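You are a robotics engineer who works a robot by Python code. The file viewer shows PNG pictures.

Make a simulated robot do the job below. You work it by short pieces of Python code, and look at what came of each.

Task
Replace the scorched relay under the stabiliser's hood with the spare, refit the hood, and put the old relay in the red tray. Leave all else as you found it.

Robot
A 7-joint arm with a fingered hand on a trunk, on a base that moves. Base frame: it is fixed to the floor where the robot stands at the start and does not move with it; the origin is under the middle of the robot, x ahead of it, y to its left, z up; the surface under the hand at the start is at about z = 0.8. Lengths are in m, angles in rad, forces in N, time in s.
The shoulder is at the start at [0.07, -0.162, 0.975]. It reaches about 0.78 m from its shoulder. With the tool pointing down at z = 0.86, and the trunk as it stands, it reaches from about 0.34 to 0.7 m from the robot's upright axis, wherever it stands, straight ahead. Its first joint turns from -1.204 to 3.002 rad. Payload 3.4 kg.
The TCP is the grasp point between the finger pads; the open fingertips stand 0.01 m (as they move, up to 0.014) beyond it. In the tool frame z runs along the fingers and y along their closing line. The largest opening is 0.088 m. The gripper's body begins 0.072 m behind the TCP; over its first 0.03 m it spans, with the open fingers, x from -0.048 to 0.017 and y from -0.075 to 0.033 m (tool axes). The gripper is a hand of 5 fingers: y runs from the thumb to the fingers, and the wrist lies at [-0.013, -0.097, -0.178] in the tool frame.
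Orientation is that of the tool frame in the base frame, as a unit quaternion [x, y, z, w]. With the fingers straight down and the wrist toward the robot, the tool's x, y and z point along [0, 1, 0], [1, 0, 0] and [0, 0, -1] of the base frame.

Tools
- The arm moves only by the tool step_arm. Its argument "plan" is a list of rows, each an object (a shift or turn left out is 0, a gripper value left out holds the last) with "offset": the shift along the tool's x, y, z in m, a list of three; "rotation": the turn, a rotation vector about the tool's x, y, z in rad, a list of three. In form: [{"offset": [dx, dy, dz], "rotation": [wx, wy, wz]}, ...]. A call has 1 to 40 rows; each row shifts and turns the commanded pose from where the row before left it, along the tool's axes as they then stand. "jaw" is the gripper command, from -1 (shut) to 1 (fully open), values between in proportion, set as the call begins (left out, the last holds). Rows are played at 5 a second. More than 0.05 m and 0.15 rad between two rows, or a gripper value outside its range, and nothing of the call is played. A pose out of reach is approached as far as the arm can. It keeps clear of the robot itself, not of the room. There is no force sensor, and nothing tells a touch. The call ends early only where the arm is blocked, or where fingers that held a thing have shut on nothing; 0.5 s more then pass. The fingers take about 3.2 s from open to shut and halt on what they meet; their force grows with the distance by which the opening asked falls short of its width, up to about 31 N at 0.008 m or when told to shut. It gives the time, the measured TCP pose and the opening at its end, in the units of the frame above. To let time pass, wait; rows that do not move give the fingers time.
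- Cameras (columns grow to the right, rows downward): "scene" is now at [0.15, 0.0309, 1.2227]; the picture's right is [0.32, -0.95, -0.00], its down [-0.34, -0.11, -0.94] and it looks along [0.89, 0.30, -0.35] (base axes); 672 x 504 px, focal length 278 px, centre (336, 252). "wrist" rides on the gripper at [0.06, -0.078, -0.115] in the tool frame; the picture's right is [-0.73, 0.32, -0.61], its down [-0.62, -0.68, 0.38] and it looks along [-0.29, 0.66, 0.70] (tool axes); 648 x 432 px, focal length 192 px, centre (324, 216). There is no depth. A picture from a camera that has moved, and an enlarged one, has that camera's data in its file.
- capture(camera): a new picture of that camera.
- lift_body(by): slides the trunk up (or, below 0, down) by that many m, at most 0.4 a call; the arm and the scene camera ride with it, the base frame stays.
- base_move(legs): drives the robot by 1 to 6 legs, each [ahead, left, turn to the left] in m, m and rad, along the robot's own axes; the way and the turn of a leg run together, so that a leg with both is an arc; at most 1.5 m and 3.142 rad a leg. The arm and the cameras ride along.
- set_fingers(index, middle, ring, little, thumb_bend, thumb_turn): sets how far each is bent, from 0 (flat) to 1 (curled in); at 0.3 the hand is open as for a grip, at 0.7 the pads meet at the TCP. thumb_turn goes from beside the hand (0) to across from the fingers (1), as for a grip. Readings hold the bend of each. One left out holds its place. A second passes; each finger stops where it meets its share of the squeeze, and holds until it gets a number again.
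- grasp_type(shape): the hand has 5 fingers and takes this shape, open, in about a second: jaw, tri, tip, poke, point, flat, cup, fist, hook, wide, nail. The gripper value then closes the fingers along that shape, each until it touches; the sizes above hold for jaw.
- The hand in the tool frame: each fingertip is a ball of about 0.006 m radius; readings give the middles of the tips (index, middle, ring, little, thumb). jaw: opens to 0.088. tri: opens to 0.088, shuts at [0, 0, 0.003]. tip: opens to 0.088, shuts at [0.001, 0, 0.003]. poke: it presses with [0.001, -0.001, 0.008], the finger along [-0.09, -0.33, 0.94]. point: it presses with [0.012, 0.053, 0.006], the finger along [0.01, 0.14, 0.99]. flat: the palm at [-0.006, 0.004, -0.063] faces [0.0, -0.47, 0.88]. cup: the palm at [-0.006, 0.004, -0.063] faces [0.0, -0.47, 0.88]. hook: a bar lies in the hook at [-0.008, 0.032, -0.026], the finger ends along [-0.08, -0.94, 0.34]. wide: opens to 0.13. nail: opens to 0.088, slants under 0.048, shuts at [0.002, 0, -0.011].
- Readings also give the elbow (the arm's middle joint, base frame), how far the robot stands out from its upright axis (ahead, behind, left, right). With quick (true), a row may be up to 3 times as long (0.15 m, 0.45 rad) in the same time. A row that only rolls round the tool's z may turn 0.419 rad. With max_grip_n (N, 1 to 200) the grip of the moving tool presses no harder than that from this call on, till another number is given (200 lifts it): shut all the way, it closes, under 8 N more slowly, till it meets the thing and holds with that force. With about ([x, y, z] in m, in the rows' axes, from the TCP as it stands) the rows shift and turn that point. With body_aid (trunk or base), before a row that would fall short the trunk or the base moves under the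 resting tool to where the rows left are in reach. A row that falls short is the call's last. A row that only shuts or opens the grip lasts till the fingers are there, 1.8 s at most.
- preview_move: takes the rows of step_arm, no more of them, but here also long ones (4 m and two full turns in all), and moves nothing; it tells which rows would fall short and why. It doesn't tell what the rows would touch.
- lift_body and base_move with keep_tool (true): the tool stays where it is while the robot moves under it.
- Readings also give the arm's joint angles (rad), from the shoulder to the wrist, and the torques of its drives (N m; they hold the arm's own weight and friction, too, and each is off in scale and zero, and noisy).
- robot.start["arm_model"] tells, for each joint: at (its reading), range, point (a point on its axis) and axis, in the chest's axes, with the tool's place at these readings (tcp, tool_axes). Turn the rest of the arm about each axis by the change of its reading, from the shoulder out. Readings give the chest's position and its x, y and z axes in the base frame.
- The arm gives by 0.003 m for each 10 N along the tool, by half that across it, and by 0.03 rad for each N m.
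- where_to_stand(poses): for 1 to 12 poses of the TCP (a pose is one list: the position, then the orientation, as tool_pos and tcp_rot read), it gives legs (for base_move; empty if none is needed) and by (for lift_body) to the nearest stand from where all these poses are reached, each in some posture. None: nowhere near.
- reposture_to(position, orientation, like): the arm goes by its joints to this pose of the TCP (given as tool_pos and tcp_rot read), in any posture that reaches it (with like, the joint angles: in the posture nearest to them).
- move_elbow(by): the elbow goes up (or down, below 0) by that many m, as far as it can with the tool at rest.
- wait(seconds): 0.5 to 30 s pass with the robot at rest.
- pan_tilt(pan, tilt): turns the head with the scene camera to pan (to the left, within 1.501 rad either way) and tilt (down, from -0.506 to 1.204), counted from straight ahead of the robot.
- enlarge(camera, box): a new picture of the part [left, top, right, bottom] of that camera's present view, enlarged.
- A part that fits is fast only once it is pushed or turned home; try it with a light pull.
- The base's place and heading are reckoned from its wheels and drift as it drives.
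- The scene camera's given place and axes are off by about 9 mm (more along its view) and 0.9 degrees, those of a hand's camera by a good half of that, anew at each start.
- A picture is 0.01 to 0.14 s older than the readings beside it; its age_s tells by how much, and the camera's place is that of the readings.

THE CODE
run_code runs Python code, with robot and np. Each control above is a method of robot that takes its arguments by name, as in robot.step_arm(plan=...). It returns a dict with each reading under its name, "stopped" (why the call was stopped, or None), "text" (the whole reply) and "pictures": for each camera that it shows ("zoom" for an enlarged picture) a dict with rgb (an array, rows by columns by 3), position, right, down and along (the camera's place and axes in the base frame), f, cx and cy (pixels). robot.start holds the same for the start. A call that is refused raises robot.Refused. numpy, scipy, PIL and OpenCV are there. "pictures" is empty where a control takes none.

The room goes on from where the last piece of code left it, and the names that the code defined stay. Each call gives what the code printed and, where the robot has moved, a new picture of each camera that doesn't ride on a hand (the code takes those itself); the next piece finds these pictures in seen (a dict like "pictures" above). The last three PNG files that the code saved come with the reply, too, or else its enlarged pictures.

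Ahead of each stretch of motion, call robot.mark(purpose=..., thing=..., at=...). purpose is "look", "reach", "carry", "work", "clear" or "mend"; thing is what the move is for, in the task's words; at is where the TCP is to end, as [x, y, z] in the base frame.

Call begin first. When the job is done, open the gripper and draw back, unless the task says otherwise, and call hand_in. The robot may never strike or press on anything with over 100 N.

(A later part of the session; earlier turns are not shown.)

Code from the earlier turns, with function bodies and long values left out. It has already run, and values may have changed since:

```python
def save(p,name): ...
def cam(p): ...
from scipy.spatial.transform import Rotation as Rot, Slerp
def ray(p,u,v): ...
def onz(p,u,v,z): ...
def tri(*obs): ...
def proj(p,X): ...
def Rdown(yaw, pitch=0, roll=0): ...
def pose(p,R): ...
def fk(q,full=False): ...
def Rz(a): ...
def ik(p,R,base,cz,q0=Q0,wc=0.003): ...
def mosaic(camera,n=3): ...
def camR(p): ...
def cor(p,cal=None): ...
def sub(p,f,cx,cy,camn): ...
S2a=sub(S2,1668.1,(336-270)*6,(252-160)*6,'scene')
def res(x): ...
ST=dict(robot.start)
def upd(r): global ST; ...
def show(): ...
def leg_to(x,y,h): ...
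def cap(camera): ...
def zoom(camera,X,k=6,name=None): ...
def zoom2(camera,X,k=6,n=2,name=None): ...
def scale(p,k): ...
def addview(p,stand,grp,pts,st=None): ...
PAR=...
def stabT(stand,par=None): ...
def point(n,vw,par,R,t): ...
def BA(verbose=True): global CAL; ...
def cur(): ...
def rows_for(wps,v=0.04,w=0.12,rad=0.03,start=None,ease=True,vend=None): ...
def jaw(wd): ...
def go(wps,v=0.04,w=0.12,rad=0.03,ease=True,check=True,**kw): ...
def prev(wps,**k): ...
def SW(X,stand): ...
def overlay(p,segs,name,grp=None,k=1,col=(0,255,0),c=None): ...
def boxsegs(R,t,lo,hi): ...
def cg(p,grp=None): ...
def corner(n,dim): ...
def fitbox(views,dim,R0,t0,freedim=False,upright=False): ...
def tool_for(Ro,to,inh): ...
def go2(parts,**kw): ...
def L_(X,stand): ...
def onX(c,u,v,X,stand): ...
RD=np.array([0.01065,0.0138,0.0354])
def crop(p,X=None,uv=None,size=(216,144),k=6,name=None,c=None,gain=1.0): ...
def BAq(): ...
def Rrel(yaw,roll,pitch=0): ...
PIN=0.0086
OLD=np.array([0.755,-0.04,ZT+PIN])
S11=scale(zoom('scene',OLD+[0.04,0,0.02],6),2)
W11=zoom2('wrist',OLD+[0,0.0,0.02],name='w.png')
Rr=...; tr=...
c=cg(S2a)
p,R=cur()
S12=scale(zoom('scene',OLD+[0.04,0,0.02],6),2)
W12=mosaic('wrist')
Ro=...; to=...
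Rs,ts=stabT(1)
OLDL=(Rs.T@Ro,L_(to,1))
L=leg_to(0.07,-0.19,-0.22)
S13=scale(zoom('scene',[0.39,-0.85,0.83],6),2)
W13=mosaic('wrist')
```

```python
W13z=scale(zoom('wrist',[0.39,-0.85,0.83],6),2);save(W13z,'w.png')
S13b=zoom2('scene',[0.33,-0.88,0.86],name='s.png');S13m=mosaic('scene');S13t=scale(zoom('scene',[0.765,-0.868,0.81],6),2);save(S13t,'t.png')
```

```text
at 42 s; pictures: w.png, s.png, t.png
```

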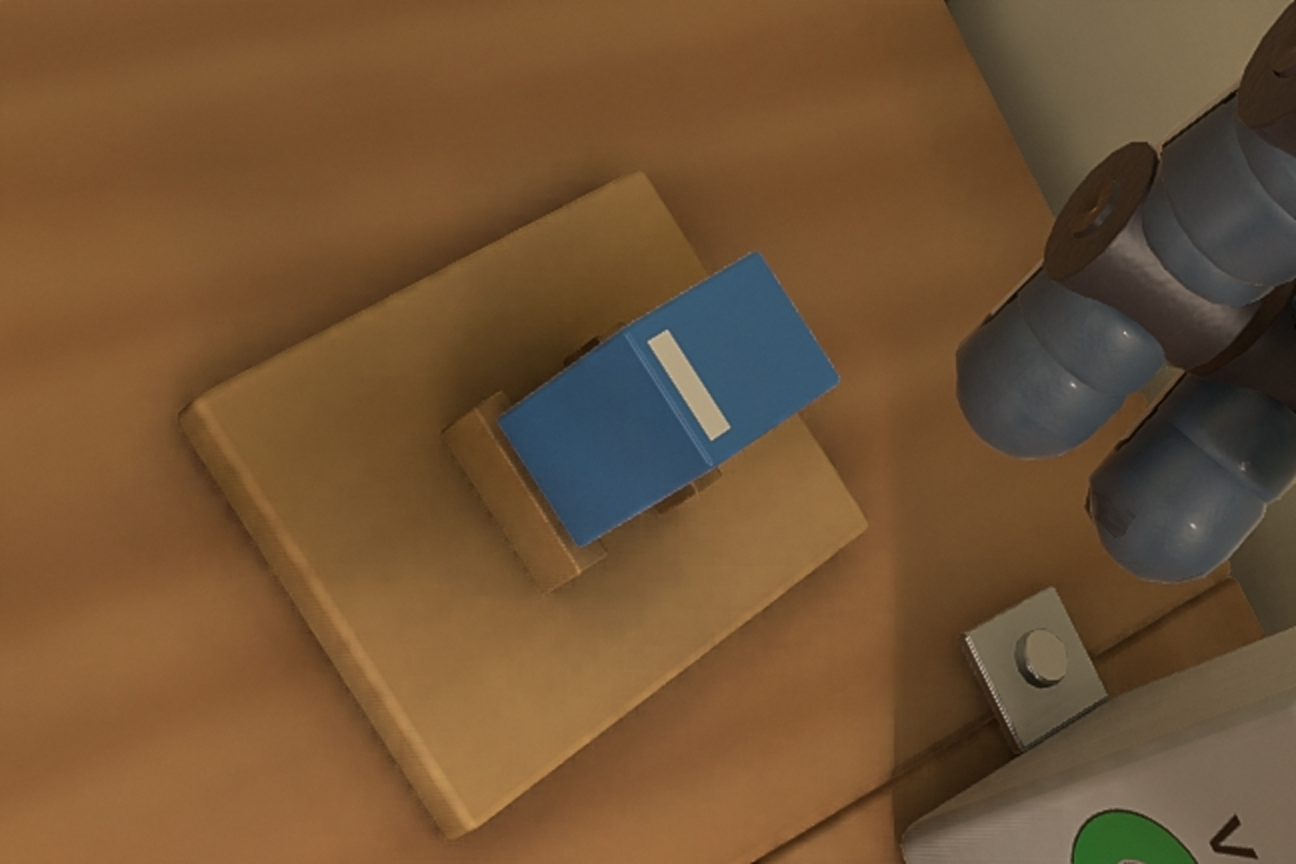

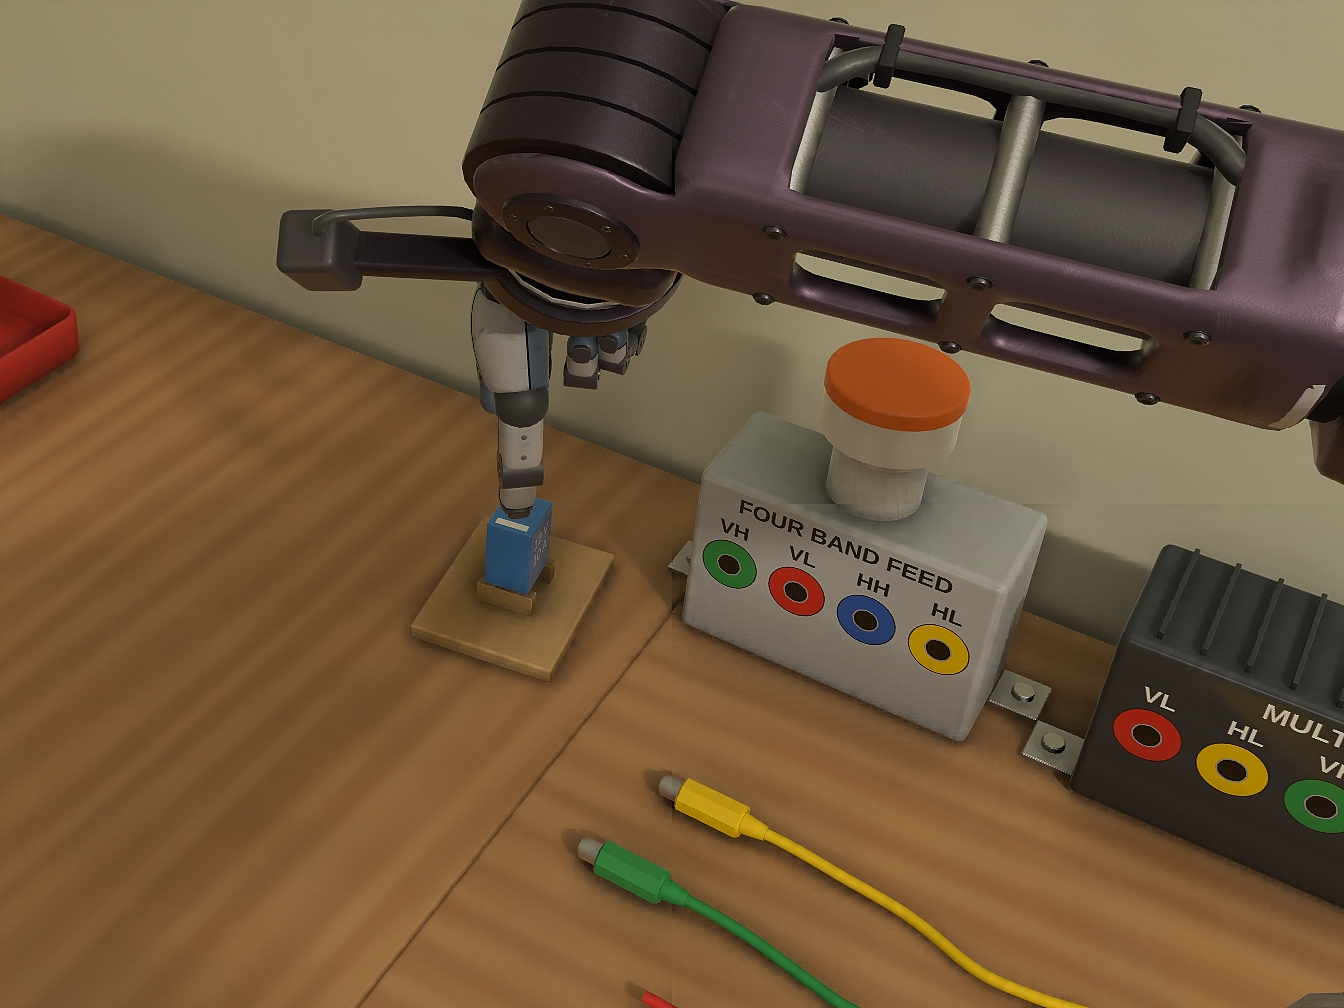

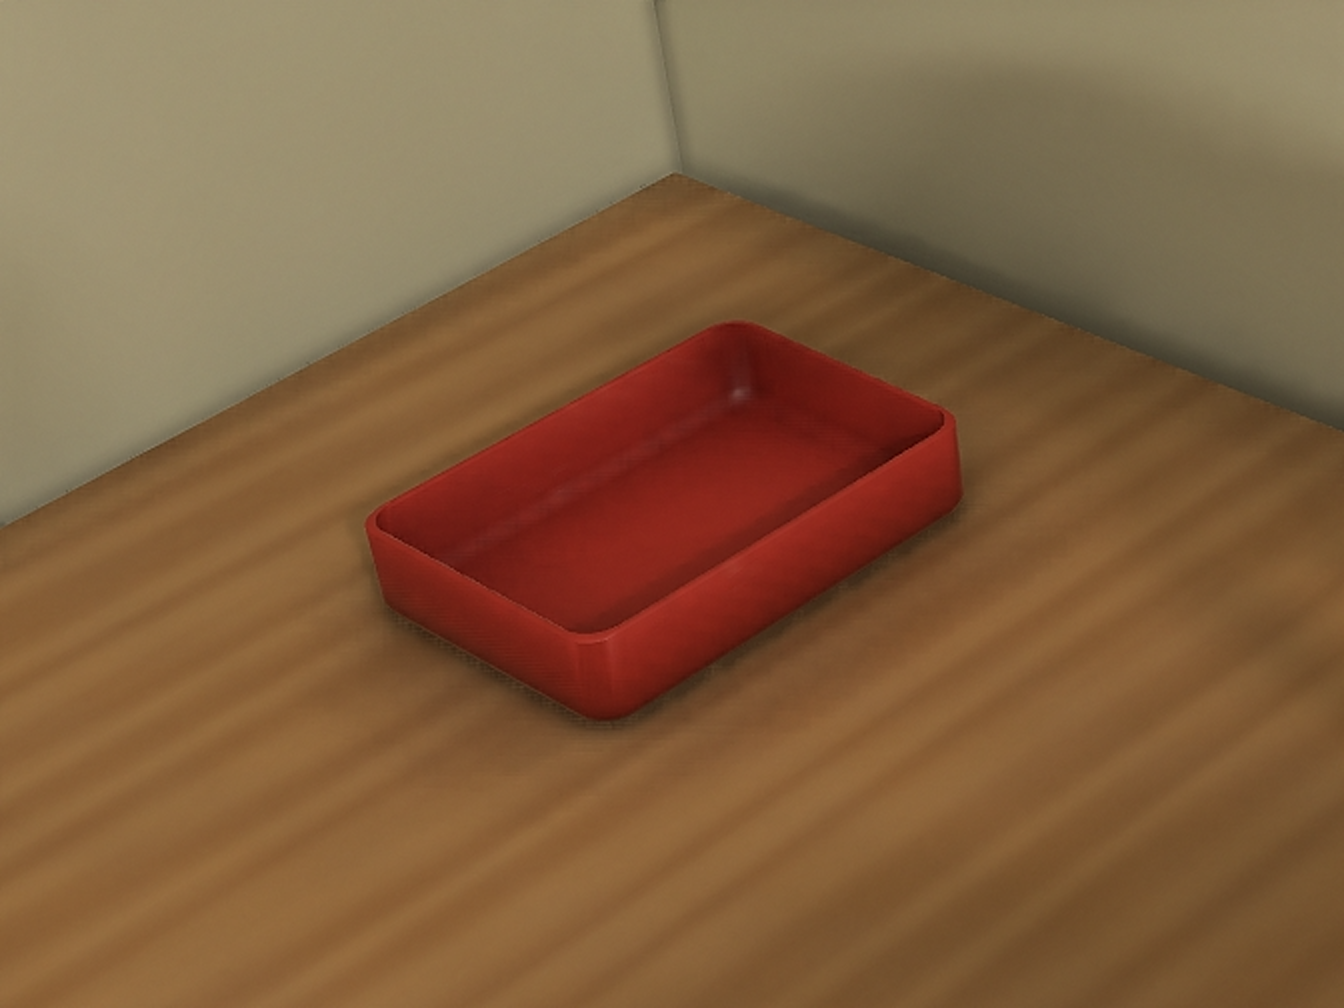

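```python
_corner=corner
MK={'m1':[0.0077,0.0118,0.0358],'m2':[0.0077,0.0078,0.0358],'m3':[-0.0077,0.0078,0.0358],'m4':[-0.0077,0.0118,0.0358],'pin':[-0.0085,0.007,-0.0086]}
def corner(n,dim): return np.array(MK[n]) if n in MK else _corner(n,dim)
Rn,tn,_=fitbox([(cg(S13),dict(BBL=(596,561),FBL=(683,589),BTL=(603,445),FTL=(693,473),FTR=(733,405),m1=(618,444.5),m2=(624,434.5),m3=(687,454),m4=(681.5,464))),(cg(W13z),dict(BBL=(497,417),FBL=(580,549),BTL=(624,328),FTL=(712,468),BTR=(757,249),FTR=(843,382),m1=(647,341),m2=(667,329.5),m3=(731,428.5),m4=(712,441)))],RD,Rz(-0.1),np.array([0.39,-0.85,0.82]),upright=True)
yawn=Rot.from_matrix(Rn).as_rotvec()[2];print(tn,yawn)
c=cg(S13b)
A=onz(c,682,624,0.8);B=onz(c,962,743,0.8);print('box front bottom',A,B)
print('VH',tri((c,729,565),(cg(W13),1021,812)),'HL',tri((c,938,650),(cg(W13),1100,974)))
def onplane(c,u,v,P,n): o,d=ray(c,u,v);return o+d*((P-o)@n)/(d@n)
n=np.cross(B-A,[0,0,1]);n/=np.linalg.norm(n);print(n)
T=onplane(c,703,476,A,n);print('top',T);Tb=onz(c,758,412,T[2]);print('top back',Tb)
mid=(T+Tb)/2
for uv in [(897,380),(825,375),(970,390)]: print('cap',onplane(c,*uv,mid,n))
print('wall',onz(c,0,213,0.8),onz(c,690,478,0.8),onz(c,1120,643,0.8))
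ct=cg(S13t);Tn=onz(ct,605,721,0.8);o,d=ray(ct,594,642);hh=o+d*np.linalg.norm(Tn[:2]-o[:2])/np.linalg.norm(d[:2]);print('tray near',Tn,hh)
TRAY13=np.array([onz(ct,*uv,hh[2]) for uv in [(590,650),(967,415),(735,312),(355,520)]]);print(TRAY13,onz(ct,676,172,0.8))
cm=cg(S13m);print('inner corner',onz(cm,313*3,384*3,0.8))
Rg=Rdown(yawn);gp=tn+[0,0,RD[2]-0.011]
wps=[(gp+[0,0,0.09],Rg),(gp+[0,0,0.035],Rg)]
prev(wps+[(gp,Rg)])
for z in (0.09,0): print(ik(gp+[0,0,z],Rg,ST['robot x, y, heading'],1.131,np.array(ST['joint angles'])))
```

```text
fit res [ 2.   0.7 -0.9 -0.8  0.7  1.3 -2.9 -0.6  0.3 -1.5  1.  -1.   1.6 -1.   0.7 -1.8 -0.2 -1.7  0.4  4.1 -2.  -2.4 -0.3  3.4 -1.2 -1.   0.8  3.4 -3.5
 -2.3  0.6  1.9  0.8  1.3 -1.1 -1.  -1.7 -0.4]
[ 0.3919 -0.8515  0.8169] 0.04914044131566671
box front bottom [ 0.3146 -0.8717  0.8   ] [ 0.1817 -0.8589  0.8   ]
VH (array([ 0.2965, -0.8705,  0.8461]), array([0.0006, 0.0006])) HL (array([ 0.2008, -0.8591,  0.8471]), array([0.0004, 0.0004]))
[ 0.0959  0.9954 -0.    ]
top [ 0.3146 -0.8717  0.8889]
top back [ 0.3084 -0.9299  0.8889]
cap [ 0.2457 -0.8944  0.9497]
cap [ 0.2754 -0.8973  0.9407]
cap [ 0.2167 -0.8917  0.9562]
wall [ 0.8527 -1.0309  0.8   ] [ 0.3495 -0.9794  0.8   ] [ 0.1313 -0.9572  0.8   ]
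tray near [ 0.725  -0.7902  0.8   ] [ 0.7241 -0.7912  0.8259]
[[ 0.7226 -0.788   0.8259]
 [ 0.705  -0.9281  0.8259]
 [ 0.8026 -0.9416  0.8259]
 [ 0.8216 -0.8031  0.8259]] [ 0.9139 -1.0376  0.8   ]
inner corner [ 0.356  -0.5399  0.8   ]
every row is in reach
fingertips at the last pose, as now bent (base frame): [[0.421, -0.843, 0.838], [0.422, -0.858, 0.838], [0.388, -0.873, 0.887], [0.387, -0.883, 0.894], [0.363, -0.853, 0.839]]
(array([ 1.2053,  1.4367, -1.2076,  0.9224,  2.0201, -1.0968, -0.8888]), np.float64(3.720325477981373e-07), np.float64(0.31687062695210355), array([ 0.1172, -0.6764,  1.1172]))
(array([ 0.688 ,  1.3029, -0.7516,  0.8014,  2.0065, -0.9985, -1.0321]), np.float64(3.109715892992154e-07), np.float64(0.41517352605336777), array([ 0.132 , -0.6694,  1.0676]))
at 42 s; pictures: scene
```

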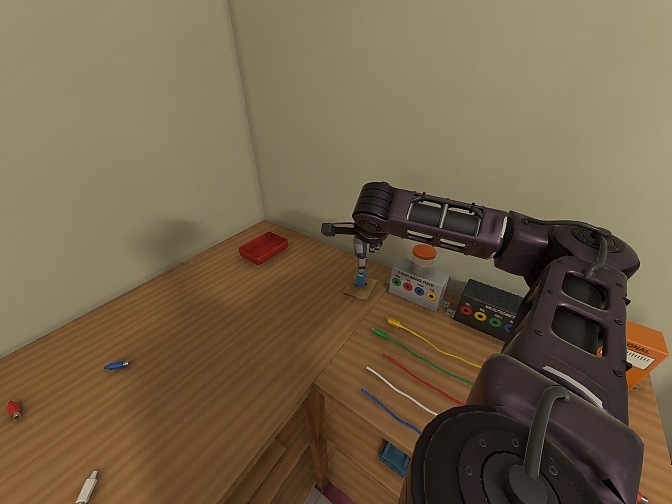

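```python
robot.mark(purpose="reach", thing="spare relay", at=gp.tolist())
go([(gp+[0,0,0.075],Rg),(gp+[0,0,0.033],Rg)],w=0.14);show();print(ST['elbow'])
ST14=ST
S14=scale(zoom('scene',tn+[-0.02,0,0.03],6),2);save(S14,'s.png');W14=scale(zoom('wrist',tn+[0,0,0.03],6),2);save(W14,'w.png');save(cap('wrist'),'w2.png')
```

```text
12 rows; err [ 0.0018 -0.0003 -0.0023] [0.     0.     0.0018]
time 45.1
tool_pos [0.3937, -0.8518, 0.872]
tcp_rot [0.689, 0.725, 0.0, 0.0]
width 0.0458
bend [0.49, 0.49, 0.95, 0.96, 0.5, 1.0]
fingertips [[0.0067, 0.0289, 0.0035], [-0.0084, 0.0289, 0.0033], [-0.0212, -0.0056, -0.0469], [-0.0305, -0.0065, -0.0512], [0.0003, -0.0295, 0.0017]]
joint angles [1.29, 1.401, -1.564, 0.878, 2.267, -0.923, -1.031]
joint torques [7.71, 4.96, 3.98, 0.82, 0.34, 0.14, 0.06]
robot x, y, heading [0.0711, -0.1966, -0.191]
chest position [0.0715, -0.197, 1.1312]
stands out [0.501, 0.261, 0.261, 0.674]
[0.1241, -0.6774, 1.1078]
at 45 s; pictures: scene, s.png, w.png, w2.png
```

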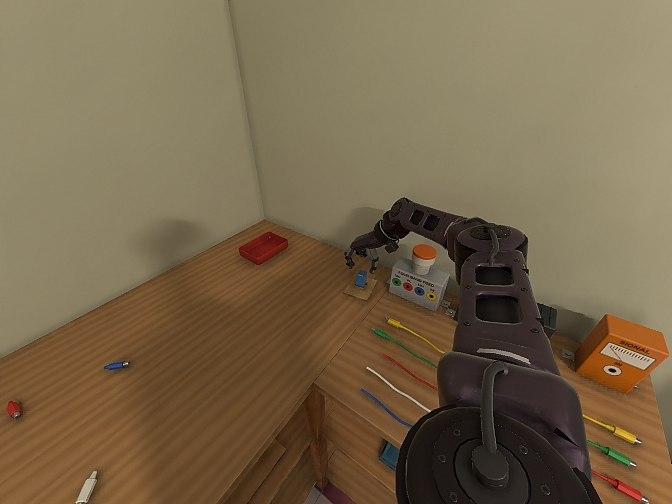

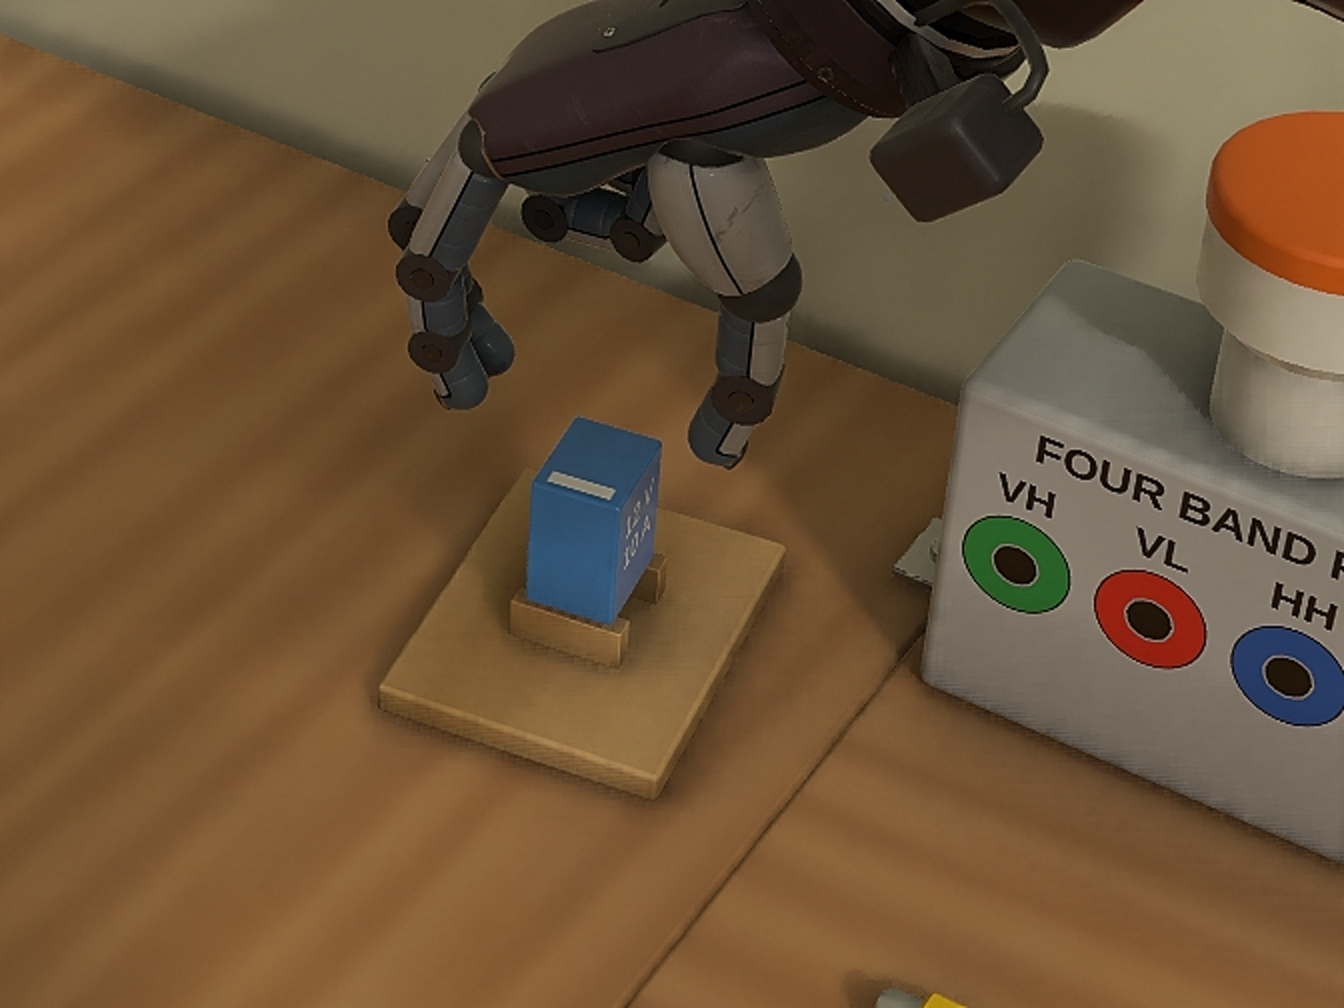

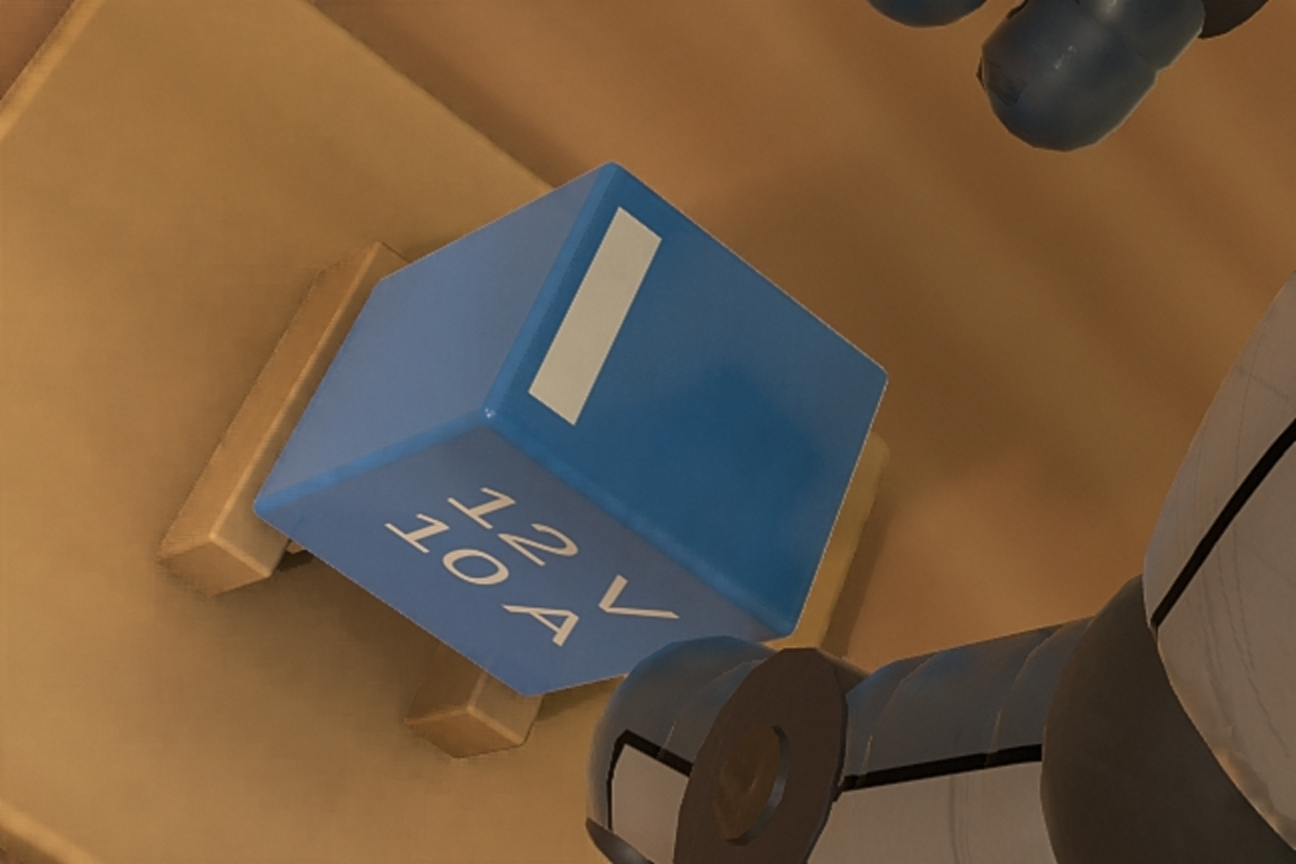

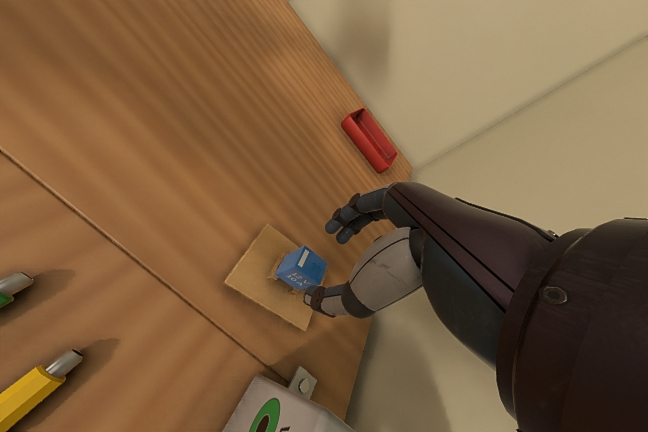

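```python
v1=(cg(S14),dict(BBL=(525,597),FBL=(612,626),BTL=(531,481),FTL=(621,509),FTR=(661,441),BTR=(577,416),m1=(546,480.5),m2=(552,470.5),m3=(615,490),m4=(609.5,500)))
v2=(cg(W14),dict(BBL=(382,278),FBL=(250,511),FBR=(529,699),BTL=(613,157),FTL=(480,414),BTR=(891,374),FTR=(791,637),m1=(620,206),m2=(662,238.5),m3=(574,424.5),m4=(528,392.5)))
Rn,tn,_=fitbox([v1,v2],RD,Rn,tn,upright=True);yawn=Rot.from_matrix(Rn).as_rotvec()[2];print(tn,yawn)
Rn2,tn2,_=fitbox([v2],RD,Rn,tn);print(tn2,Rot.from_matrix(Rn2).as_rotvec())
Rn3,tn3,d3=fitbox([v1,v2],RD,Rn,tn,freedim=True);print(tn3,Rot.from_matrix(Rn3).as_rotvec(),d3)
p,R=cur();print(R.T@(tn-p))
for i in (0,1,4): print(proj(cg(S14),p+R@ST['fingertips'][i]))
```

```text
fit res [-0.1 -5.7 -2.8 -8.  -0.4 -5.7 -3.7 -7.4 -0.2 -8.4 -1.  -8.3 -0.1 -7.9  0.6 -7.9 -0.  -8.7 -1.  -8.5 -3.2  2.   0.1 -3.7 -2.4 -3.4 -1.8  3.5  3.2
 -0.2 -2.9  2.1  0.1 -0.9 -0.9  1.9 -0.7  1.9  0.   0.3  0.4 -1. ]
[ 0.3919 -0.8501  0.82  ] 0.047595592031397224
fit res [-1.8  1.4  0.1 -2.8  0.4 -1.3 -1.5  1.1  1.5 -0.4  1.   1.4  2.5  0.7 -0.5 -0.1  0.1  0.1 -0.4  0.1 -0.6 -1.5]
[ 0.3914 -0.8498  0.8212] [-0.0065 -0.0032  0.0464]
fit res [-2.  -5.2 -2.8 -6.8 -2.7 -4.7 -4.1 -5.7 -0.  -7.8 -2.7 -8.3 -1.2 -6.8 -0.5 -6.8 -1.2 -7.5 -2.2 -7.3 -0.4  0.5  0.2 -1.  -0.1  0.3 -1.7  0.4  0.3
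  1.2 -0.7 -0.2  0.1  1.6 -1.4  2.4 -1.3  2.2 -0.4 -0.4  0.1 -1.6]
[ 0.3923 -0.8505  0.8194] [-0.0061  0.0001  0.046 ] [0.0109 0.0139 0.0355]
[ 0.0018 -0.0017  0.052 ]
[467.9307 385.3942]
[493.5698 348.806 ]
[716.7119 432.6244]
at 45 s; pictures: none, as the robot has not moved
```

```python
tn=np.array([0.3917,-0.8500,0.8203]);Rg=Rdown(0.047);gp=tn+[0,0,0.0235]
robot.mark(purpose="reach", thing="spare relay", at=gp.tolist())
go([(gp,Rg)],v=0.012)
upd(robot.step_arm(plan=[{}],jaw=-1,max_grip_n=15));show()
ST15=ST
S15=scale(zoom('scene',tn+[-0.02,0,0.03],6),2);save(S15,'s.png');W15=scale(zoom('wrist',tn+[0,0,0.025],6),2);save(W15,'w.png')
```

```text
5 rows; err [-0.0005 -0.0016  0.0022] [ 0.0014 -0.0014  0.0011]
time 48.9
tool_pos [0.3912, -0.8516, 0.846]
tcp_rot [0.69, 0.724, 0.001, 0.0]
width 0.0167
bend [0.64, 0.65, 0.98, 0.99, 0.6, 1.0]
fingertips [[0.0072, 0.013, 0.003], [-0.008, 0.0118, 0.0034], [-0.0207, -0.006, -0.05], [-0.0304, -0.0079, -0.0555], [-0.0005, -0.0168, 0.0024]]
joint angles [1.199, 1.377, -1.557, 0.846, 2.353, -0.873, -1.103]
joint torques [6.81, 5.38, 3.74, 0.18, 0.41, 0.11, 0.01]
robot x, y, heading [0.0711, -0.1966, -0.191]
chest position [0.0715, -0.197, 1.1312]
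stands out [0.487, 0.261, 0.261, 0.673]
at 49 s; pictures: scene, s.png, w.png
```

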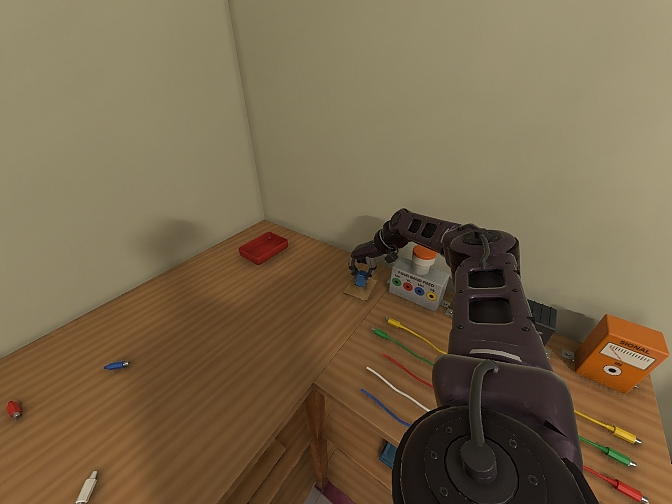

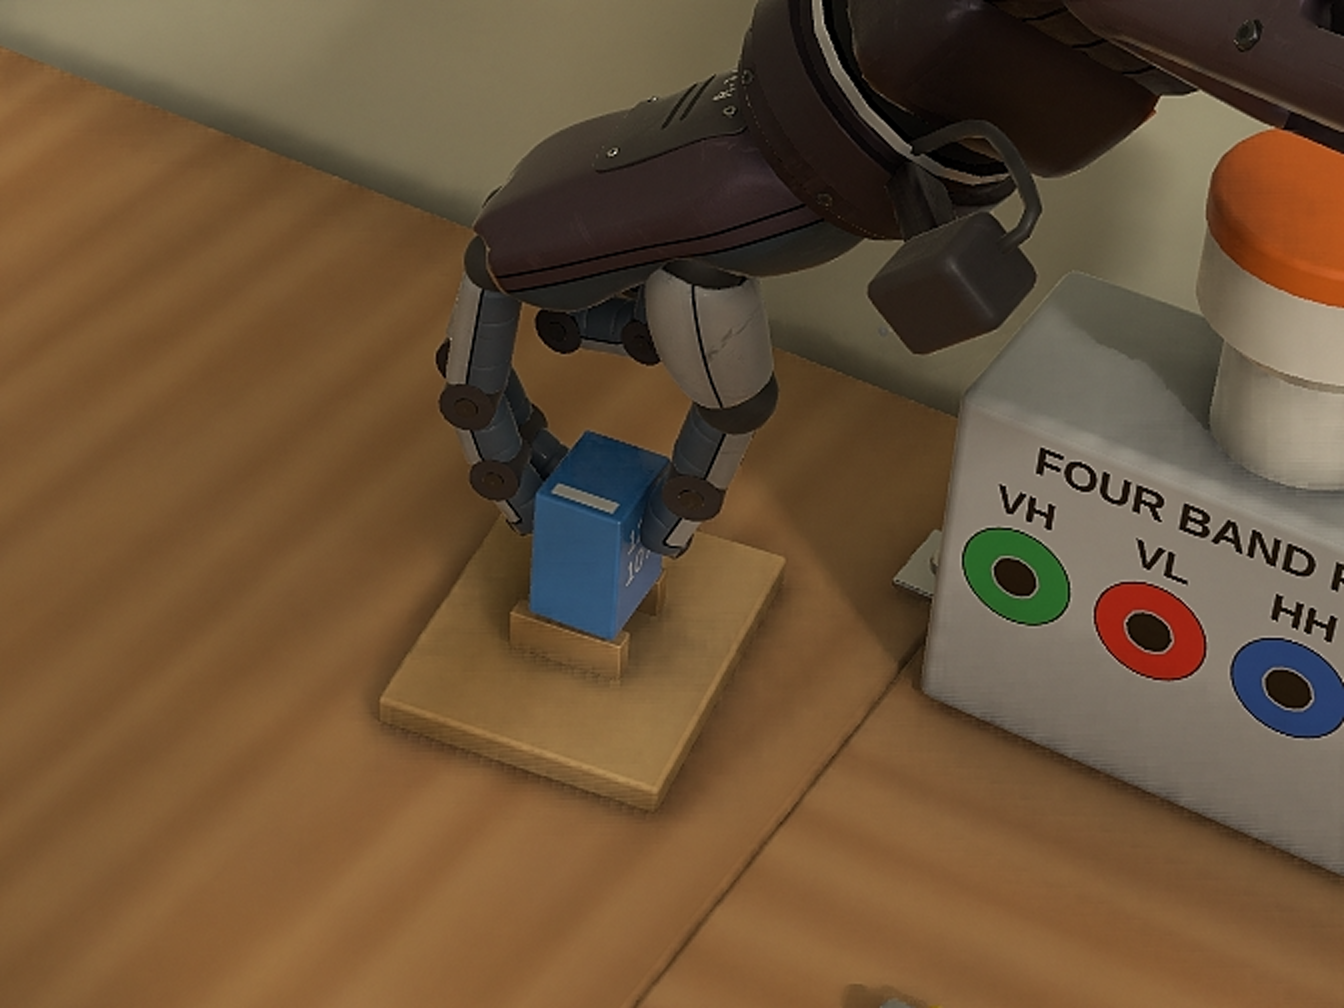

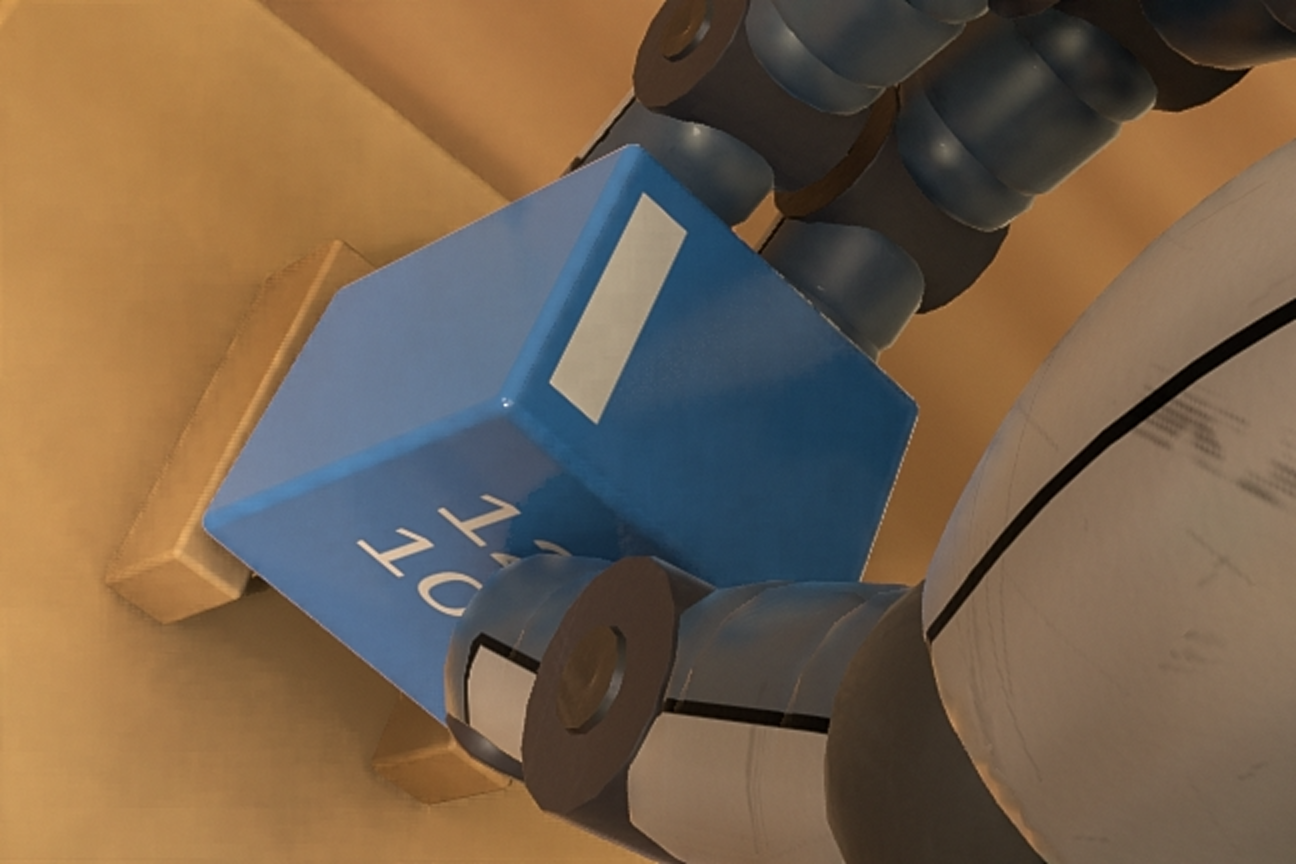

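```python
p,R=cur()
robot.mark(purpose="carry", thing="spare relay", at=SW([0,-0.025,0.052],1).tolist())
go2([([(p+[0,0,0.02],R)],dict(v=0.0101,ease=False)),([(p+[0,0,0.06],R),(np.array([0.462,-0.822,1.0]),Rdown(-0.83))],dict(w=0.13))]);show()
W16=scale(zoom('wrist',ST['tool_pos'],6),2);save(W16,'w0.png')
assert ST['width']>0.012 and not ST['stopped']
L=leg_to(0.135,0.015,0.85);print(L)
upd(robot.base_move(legs=[L]));show()
ST17=ST
S17=scale(zoom('scene',SW([0,0,0.04],1),6),2);save(S17,'s.png');W17=zoom2('wrist',SW([0,0.0,0.05],1),name='w.png')
```

```text
12 rows; err [-0.0007  0.004   0.0005] [-0.0014  0.0037 -0.0024]
time 51.8
tool_pos [0.4613, -0.818, 1.0005]
tcp_rot [0.933, 0.361, -0.002, 0.0]
width 0.0151
bend [0.64, 0.64, 1.0, 1.0, 0.6, 1.0]
fingertips [[0.0079, 0.0127, 0.0029], [-0.0075, 0.0123, 0.0046], [-0.0217, -0.0042, -0.0558], [-0.0311, -0.0048, -0.0585], [-0.0005, -0.0168, 0.0024]]
joint angles [1.58, 1.367, -1.407, 1.368, 1.143, -1.225, 0.674]
joint torques [8.86, -0.05, 5.23, 1.46, -0.18, 0.3, 0.01]
robot x, y, heading [0.0711, -0.1966, -0.191]
chest position [0.0707, -0.1977, 1.1319]
stands out [0.541, 0.261, 0.261, 0.592]
[0.13494088685042938, 0.18791133154736075, 1.041]
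time 55.2
tool_pos [0.8606, 0.0658, 1.0]
tcp_rot [0.619, 0.785, -0.001, 0.0]
width 0.0147
bend [0.64, 0.65, 1.0, 1.0, 0.6, 1.0]
fingertips [[0.0068, 0.0133, 0.0025], [-0.007, 0.0116, 0.0027], [-0.0217, -0.0042, -0.0558], [-0.0311, -0.0048, -0.0585], [0.0016, -0.0173, 0.0024]]
joint angles [1.58, 1.367, -1.407, 1.368, 1.143, -1.223, 0.672]
joint torques [9.19, -0.43, 4.86, 1.63, -0.3, 0.26, 0.02]
robot x, y, heading [0.1218, 0.024, 0.874]
chest position [0.1279, 0.0226, 1.1319]
stands out [0.541, 0.261, 0.261, 0.592]
at 55 s; pictures: scene, w0.png, s.png, w.png
```

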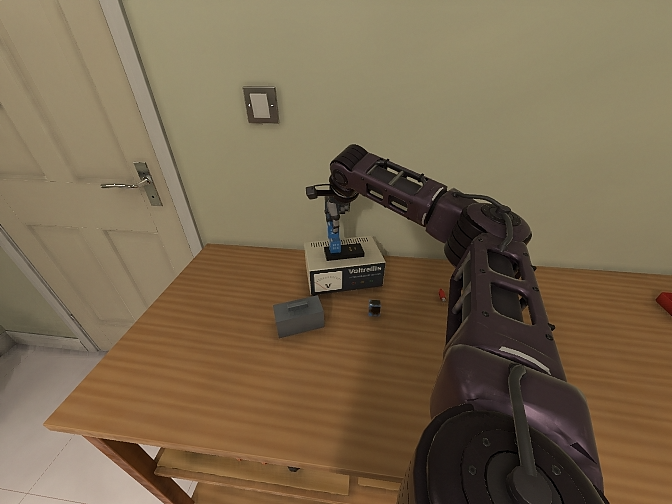

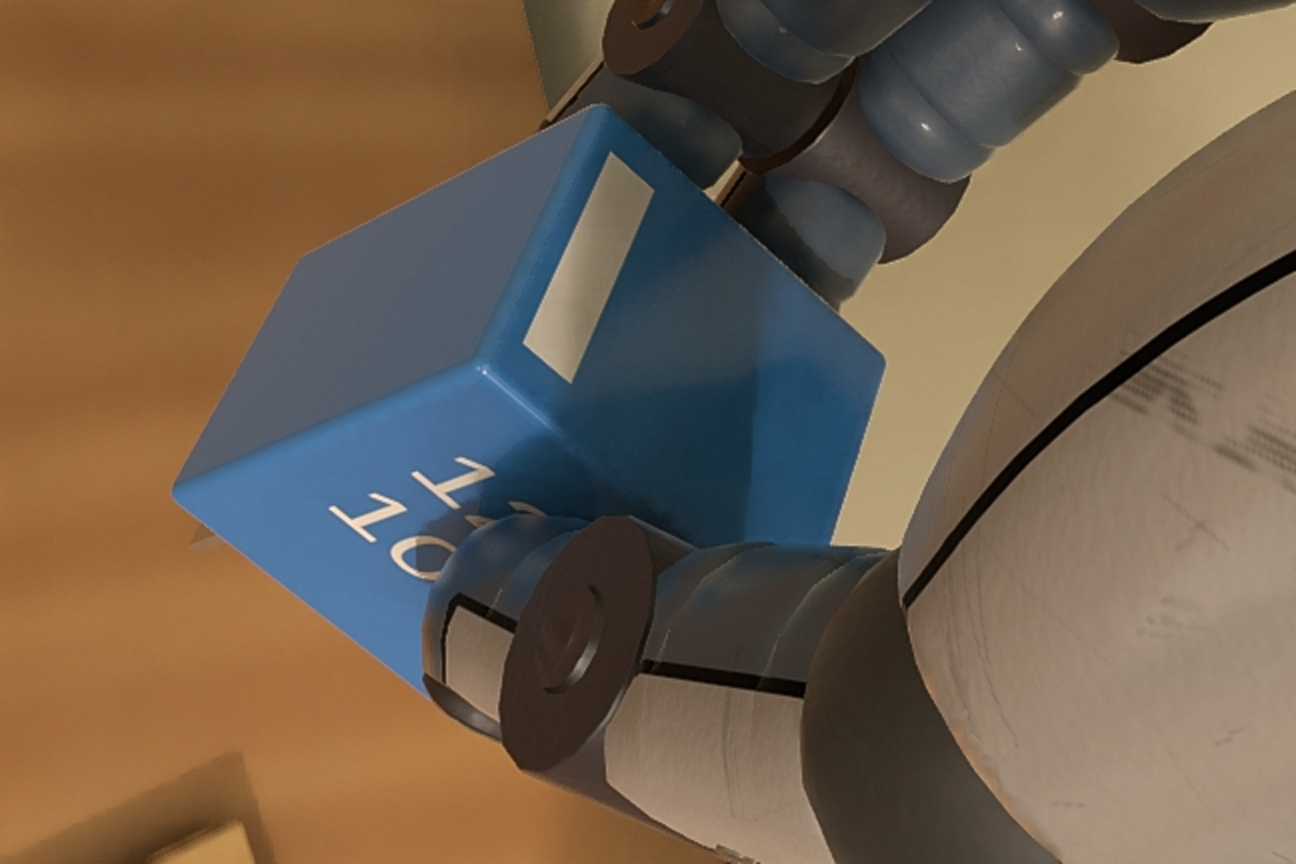

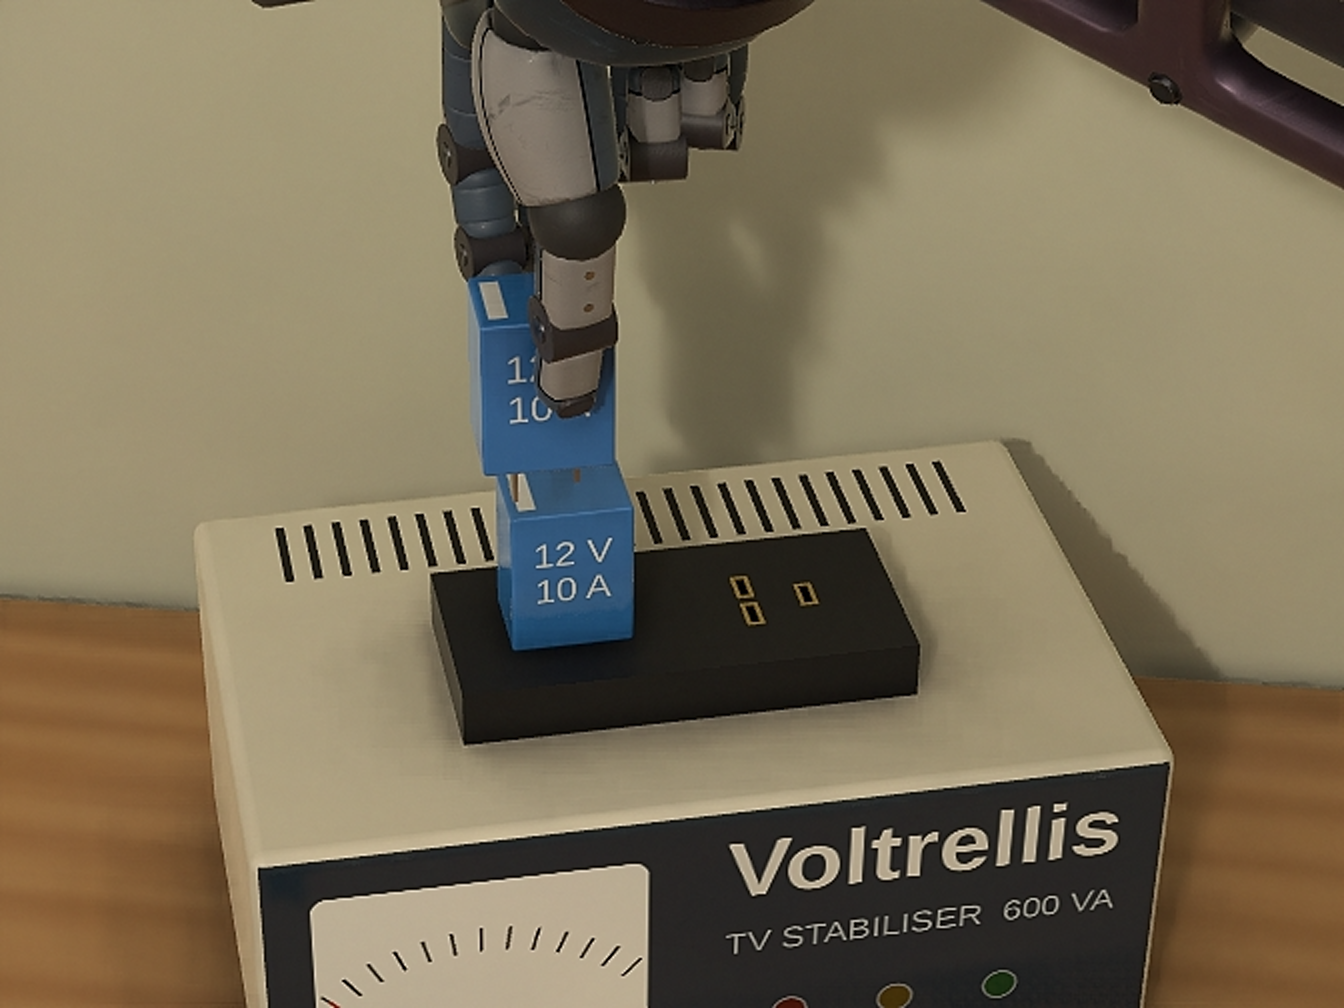

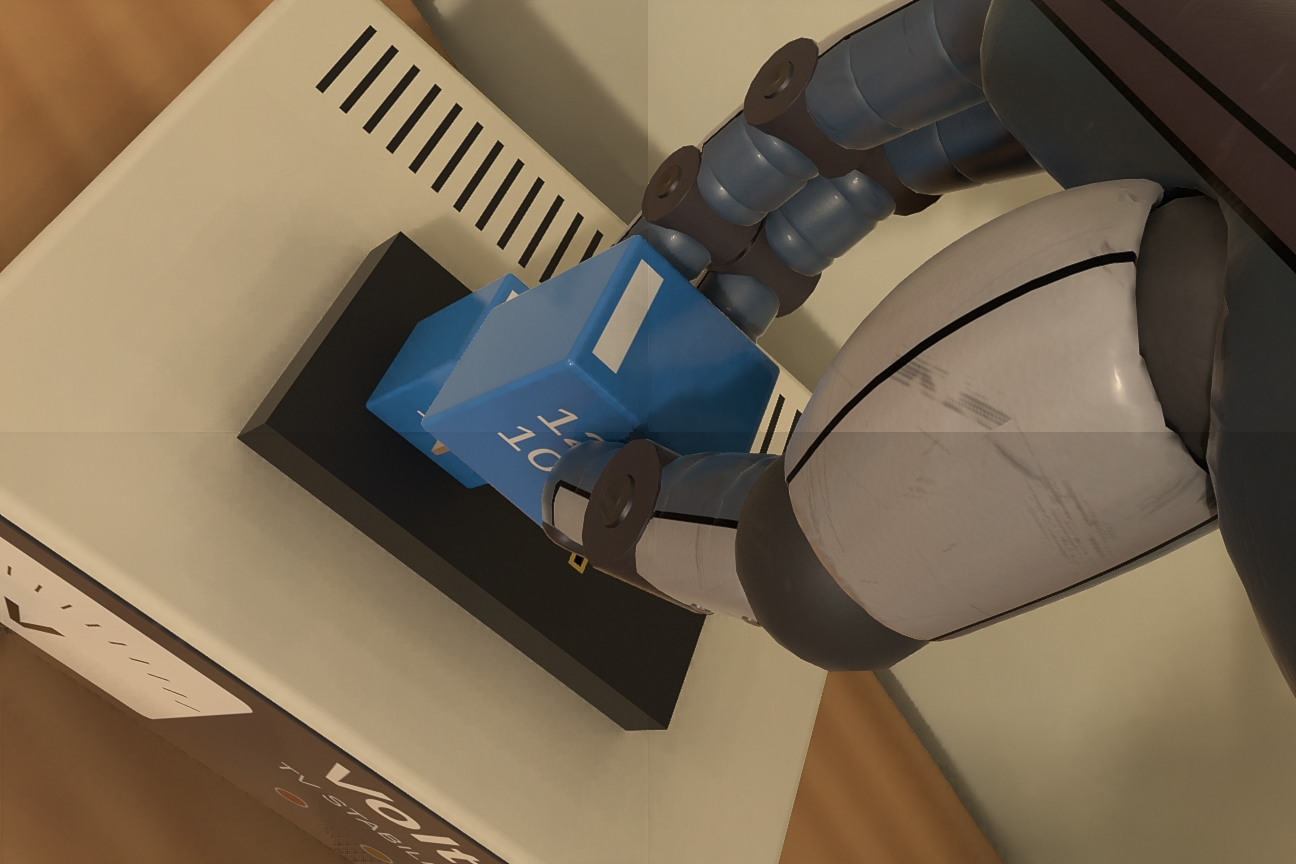

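```python
addview(S17,2,'S17',dict(pTL=(258,868),pTR=(1169,762),ledG=(1000,983.5),top_v1b=(280,528.5),top_v1f=(290,581.5),top_v3b=(337,522.5),top_v3f=(347.5,575.5),top_v5b=(392.5,516),top_v5f=(404,569.5),x_sFBL=(464,745),x_sFBR=(918,693),x_sFTL=(460,691),x_sFTR=(920,640),x_sBTL=(430,574),top_vEb=(937,461.5),top_vEf=(961,511.5),x_k1=(741.5,587),x_k2=(753,613.5),x_k3=(806,594)),ST17)
addview(W17,2,'W17',dict(top_v1b=(373.5,28),top_v1f=(320,90),top_v3b=(416.5,68),top_v3f=(366,131),top_v5b=(459.5,106),top_v5f=(412,170),x_sFBL=(236,437),x_sFBR=(628,731),x_sFTL=(264,426),x_sFTR=(667,729),x_sBTL=(400,231)),ST17)
BAq()
Rs,ts=stabT(2);p,R=cur()
v1=(cg(S17,'S17'),dict(FBL=(483,475),FBR=(616,462),FTL=(480,329),BTL=(467,278),m1=(478,282),m2=(498,280),m3=(508,318),m4=(488,320)))
v2=(cg(W17,'W17'),dict(BBL=(487,308),FBL=(419,425),BTL=(637,232),FTL=(567,362),BTR=(781,368),m1=(642,259),m2=(663.5,279.5),m3=(616.5,373),m4=(592.5,353)))
RD=np.array([0.0108,0.0139,0.0355])
Rr,tr,_=fitbox([v1,v2],RD,Rs,p-[0,0,0.025]);print(L_(tr,2),Rot.from_matrix(Rs.T@Rr).as_rotvec())
Rr2,tr2,_=fitbox([v2],RD,Rs,p-[0,0,0.025]);print(L_(tr2,2),Rot.from_matrix(Rs.T@Rr2).as_rotvec())
inh=(R.T@Rr,R.T@(tr-p));print(inh[1])
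a=crop(S17,uv=(545,400),size=(300,300),k=4,name='s.png',gain=1.5)
```

```text
cost 80.58731239029208 710 252
cs [ 0.0016  0.0092  0.0024 -0.0105 -0.0071 -0.0022] +- [0.0012 0.0008 0.0008 0.0012 0.0018 0.0011]
cw [-0.0056 -0.0053 -0.0032  0.0038 -0.001  -0.0036] +- [0.0004 0.0004 0.001  0.0014 0.0014 0.0013]
hood [0.0278 0.0558 0.0567] +- [0.0001 0.0001 0.0002]
d [0.0573] +- [0.0003]
ztop [0.8953] +- [0.0009]
ztab [0.8003] +- [0.0014]
stand0 [0.8918 0.0472 0.1956] +- [0.0017 0.0008 0.0037]
stand1 [0.8952 0.0374 0.1822] +- [0.0009 0.0004 0.002 ]
x_sFBL [-0.0248  0.0527 -0.0001] +- [0.0003 0.0002 0.0003]
x_sFBR [-0.0249 -0.0527  0.0004] +- [0.0003 0.0002 0.0004]
x_sFTL [-0.0251  0.0526  0.0152] +- [0.0003 0.0002 0.0003]
x_sFTR [-0.025  -0.0522  0.015 ] +- [0.0003 0.0002 0.0004]
x_sBTL [0.0244 0.0526 0.0141] +- [0.0003 0.0002 0.0004]
x_m1 [0.0076 0.0369 0.0501] +- [0.0004 0.0002 0.0005]
x_m2 [0.0077 0.0328 0.0499] +- [0.0004 0.0002 0.0005]
x_m3 [-0.0077  0.0329  0.0499] +- [0.0004 0.0002 0.0005]
x_m4 [-0.0078  0.0368  0.0499] +- [0.0003 0.0002 0.0005]
x_k1 [ 0.0055 -0.018   0.0137] +- [0.0004 0.0003 0.0005]
x_k2 [-0.0056 -0.018   0.0138] +- [0.0004 0.0002 0.0005]
x_k3 [-0.0001 -0.0319  0.0137] +- [0.0004 0.0003 0.0005]
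stand2 [0.8913 0.0383 0.181 ] +- [0.0011 0.0007 0.0024]
W0 {'pBR': array([-2.1,  1.1]), 'holder': array([2.6, 0.3])}
S-0.095 {'wt': array([2.1, 0.3])}
W0 {'f0': array([ 2. , -0.2])}
S-0.095 {'f0': array([ 1.7, -1.3]), 'f2': array([ 2.4, -0.8])}
S3 {'pBR': array([-2.9,  2.1])}
S3 {'f0': array([-1.7, -2.5])}
S4 {'f0': array([-6.1,  1.7])}
W4 {'f0': array([-4.5, -4. ])}
S8 {'x_m4': array([ 2. , -0.2])}
W8 {'f0': array([-3.7,  0.2]), 'f1': array([5.6, 2. ])}
S17 {'x_sFTL': array([ 2.8, -0.4])}
W17 {'x_sFTL': array([ 2.5, -3.1])}
fit res [ 1.5  1.5 -0.2  2.6  0.8 -1.4 -0.5 -0.8  0.5  0.1 -0.3  0.5  0.4 -1.6  0.9 -1.9  3.6 -0.2 -1.2 -0.2  0.  -0.2  0.1  0.1  0.8 -0.  -1.1 -0.  -0.7
 -0.1 -0.4  0.7 -0.3 -0.7]
[-0.0272  0.0344  0.0788] [-0.001   0.0068 -0.0198]
fit res [ 2.9 -0.  -1.5 -0.1  0.   0.   0.7  0.1  0.2 -0.1 -1.   0.1 -0.7  0.   0.1  0.6  0.3 -0.7]
[-0.0272  0.0344  0.0786] [ 0.0022  0.0104 -0.0185]
[ 0.0019 -0.0019  0.0259]
at 55 s; pictures: s.png
```

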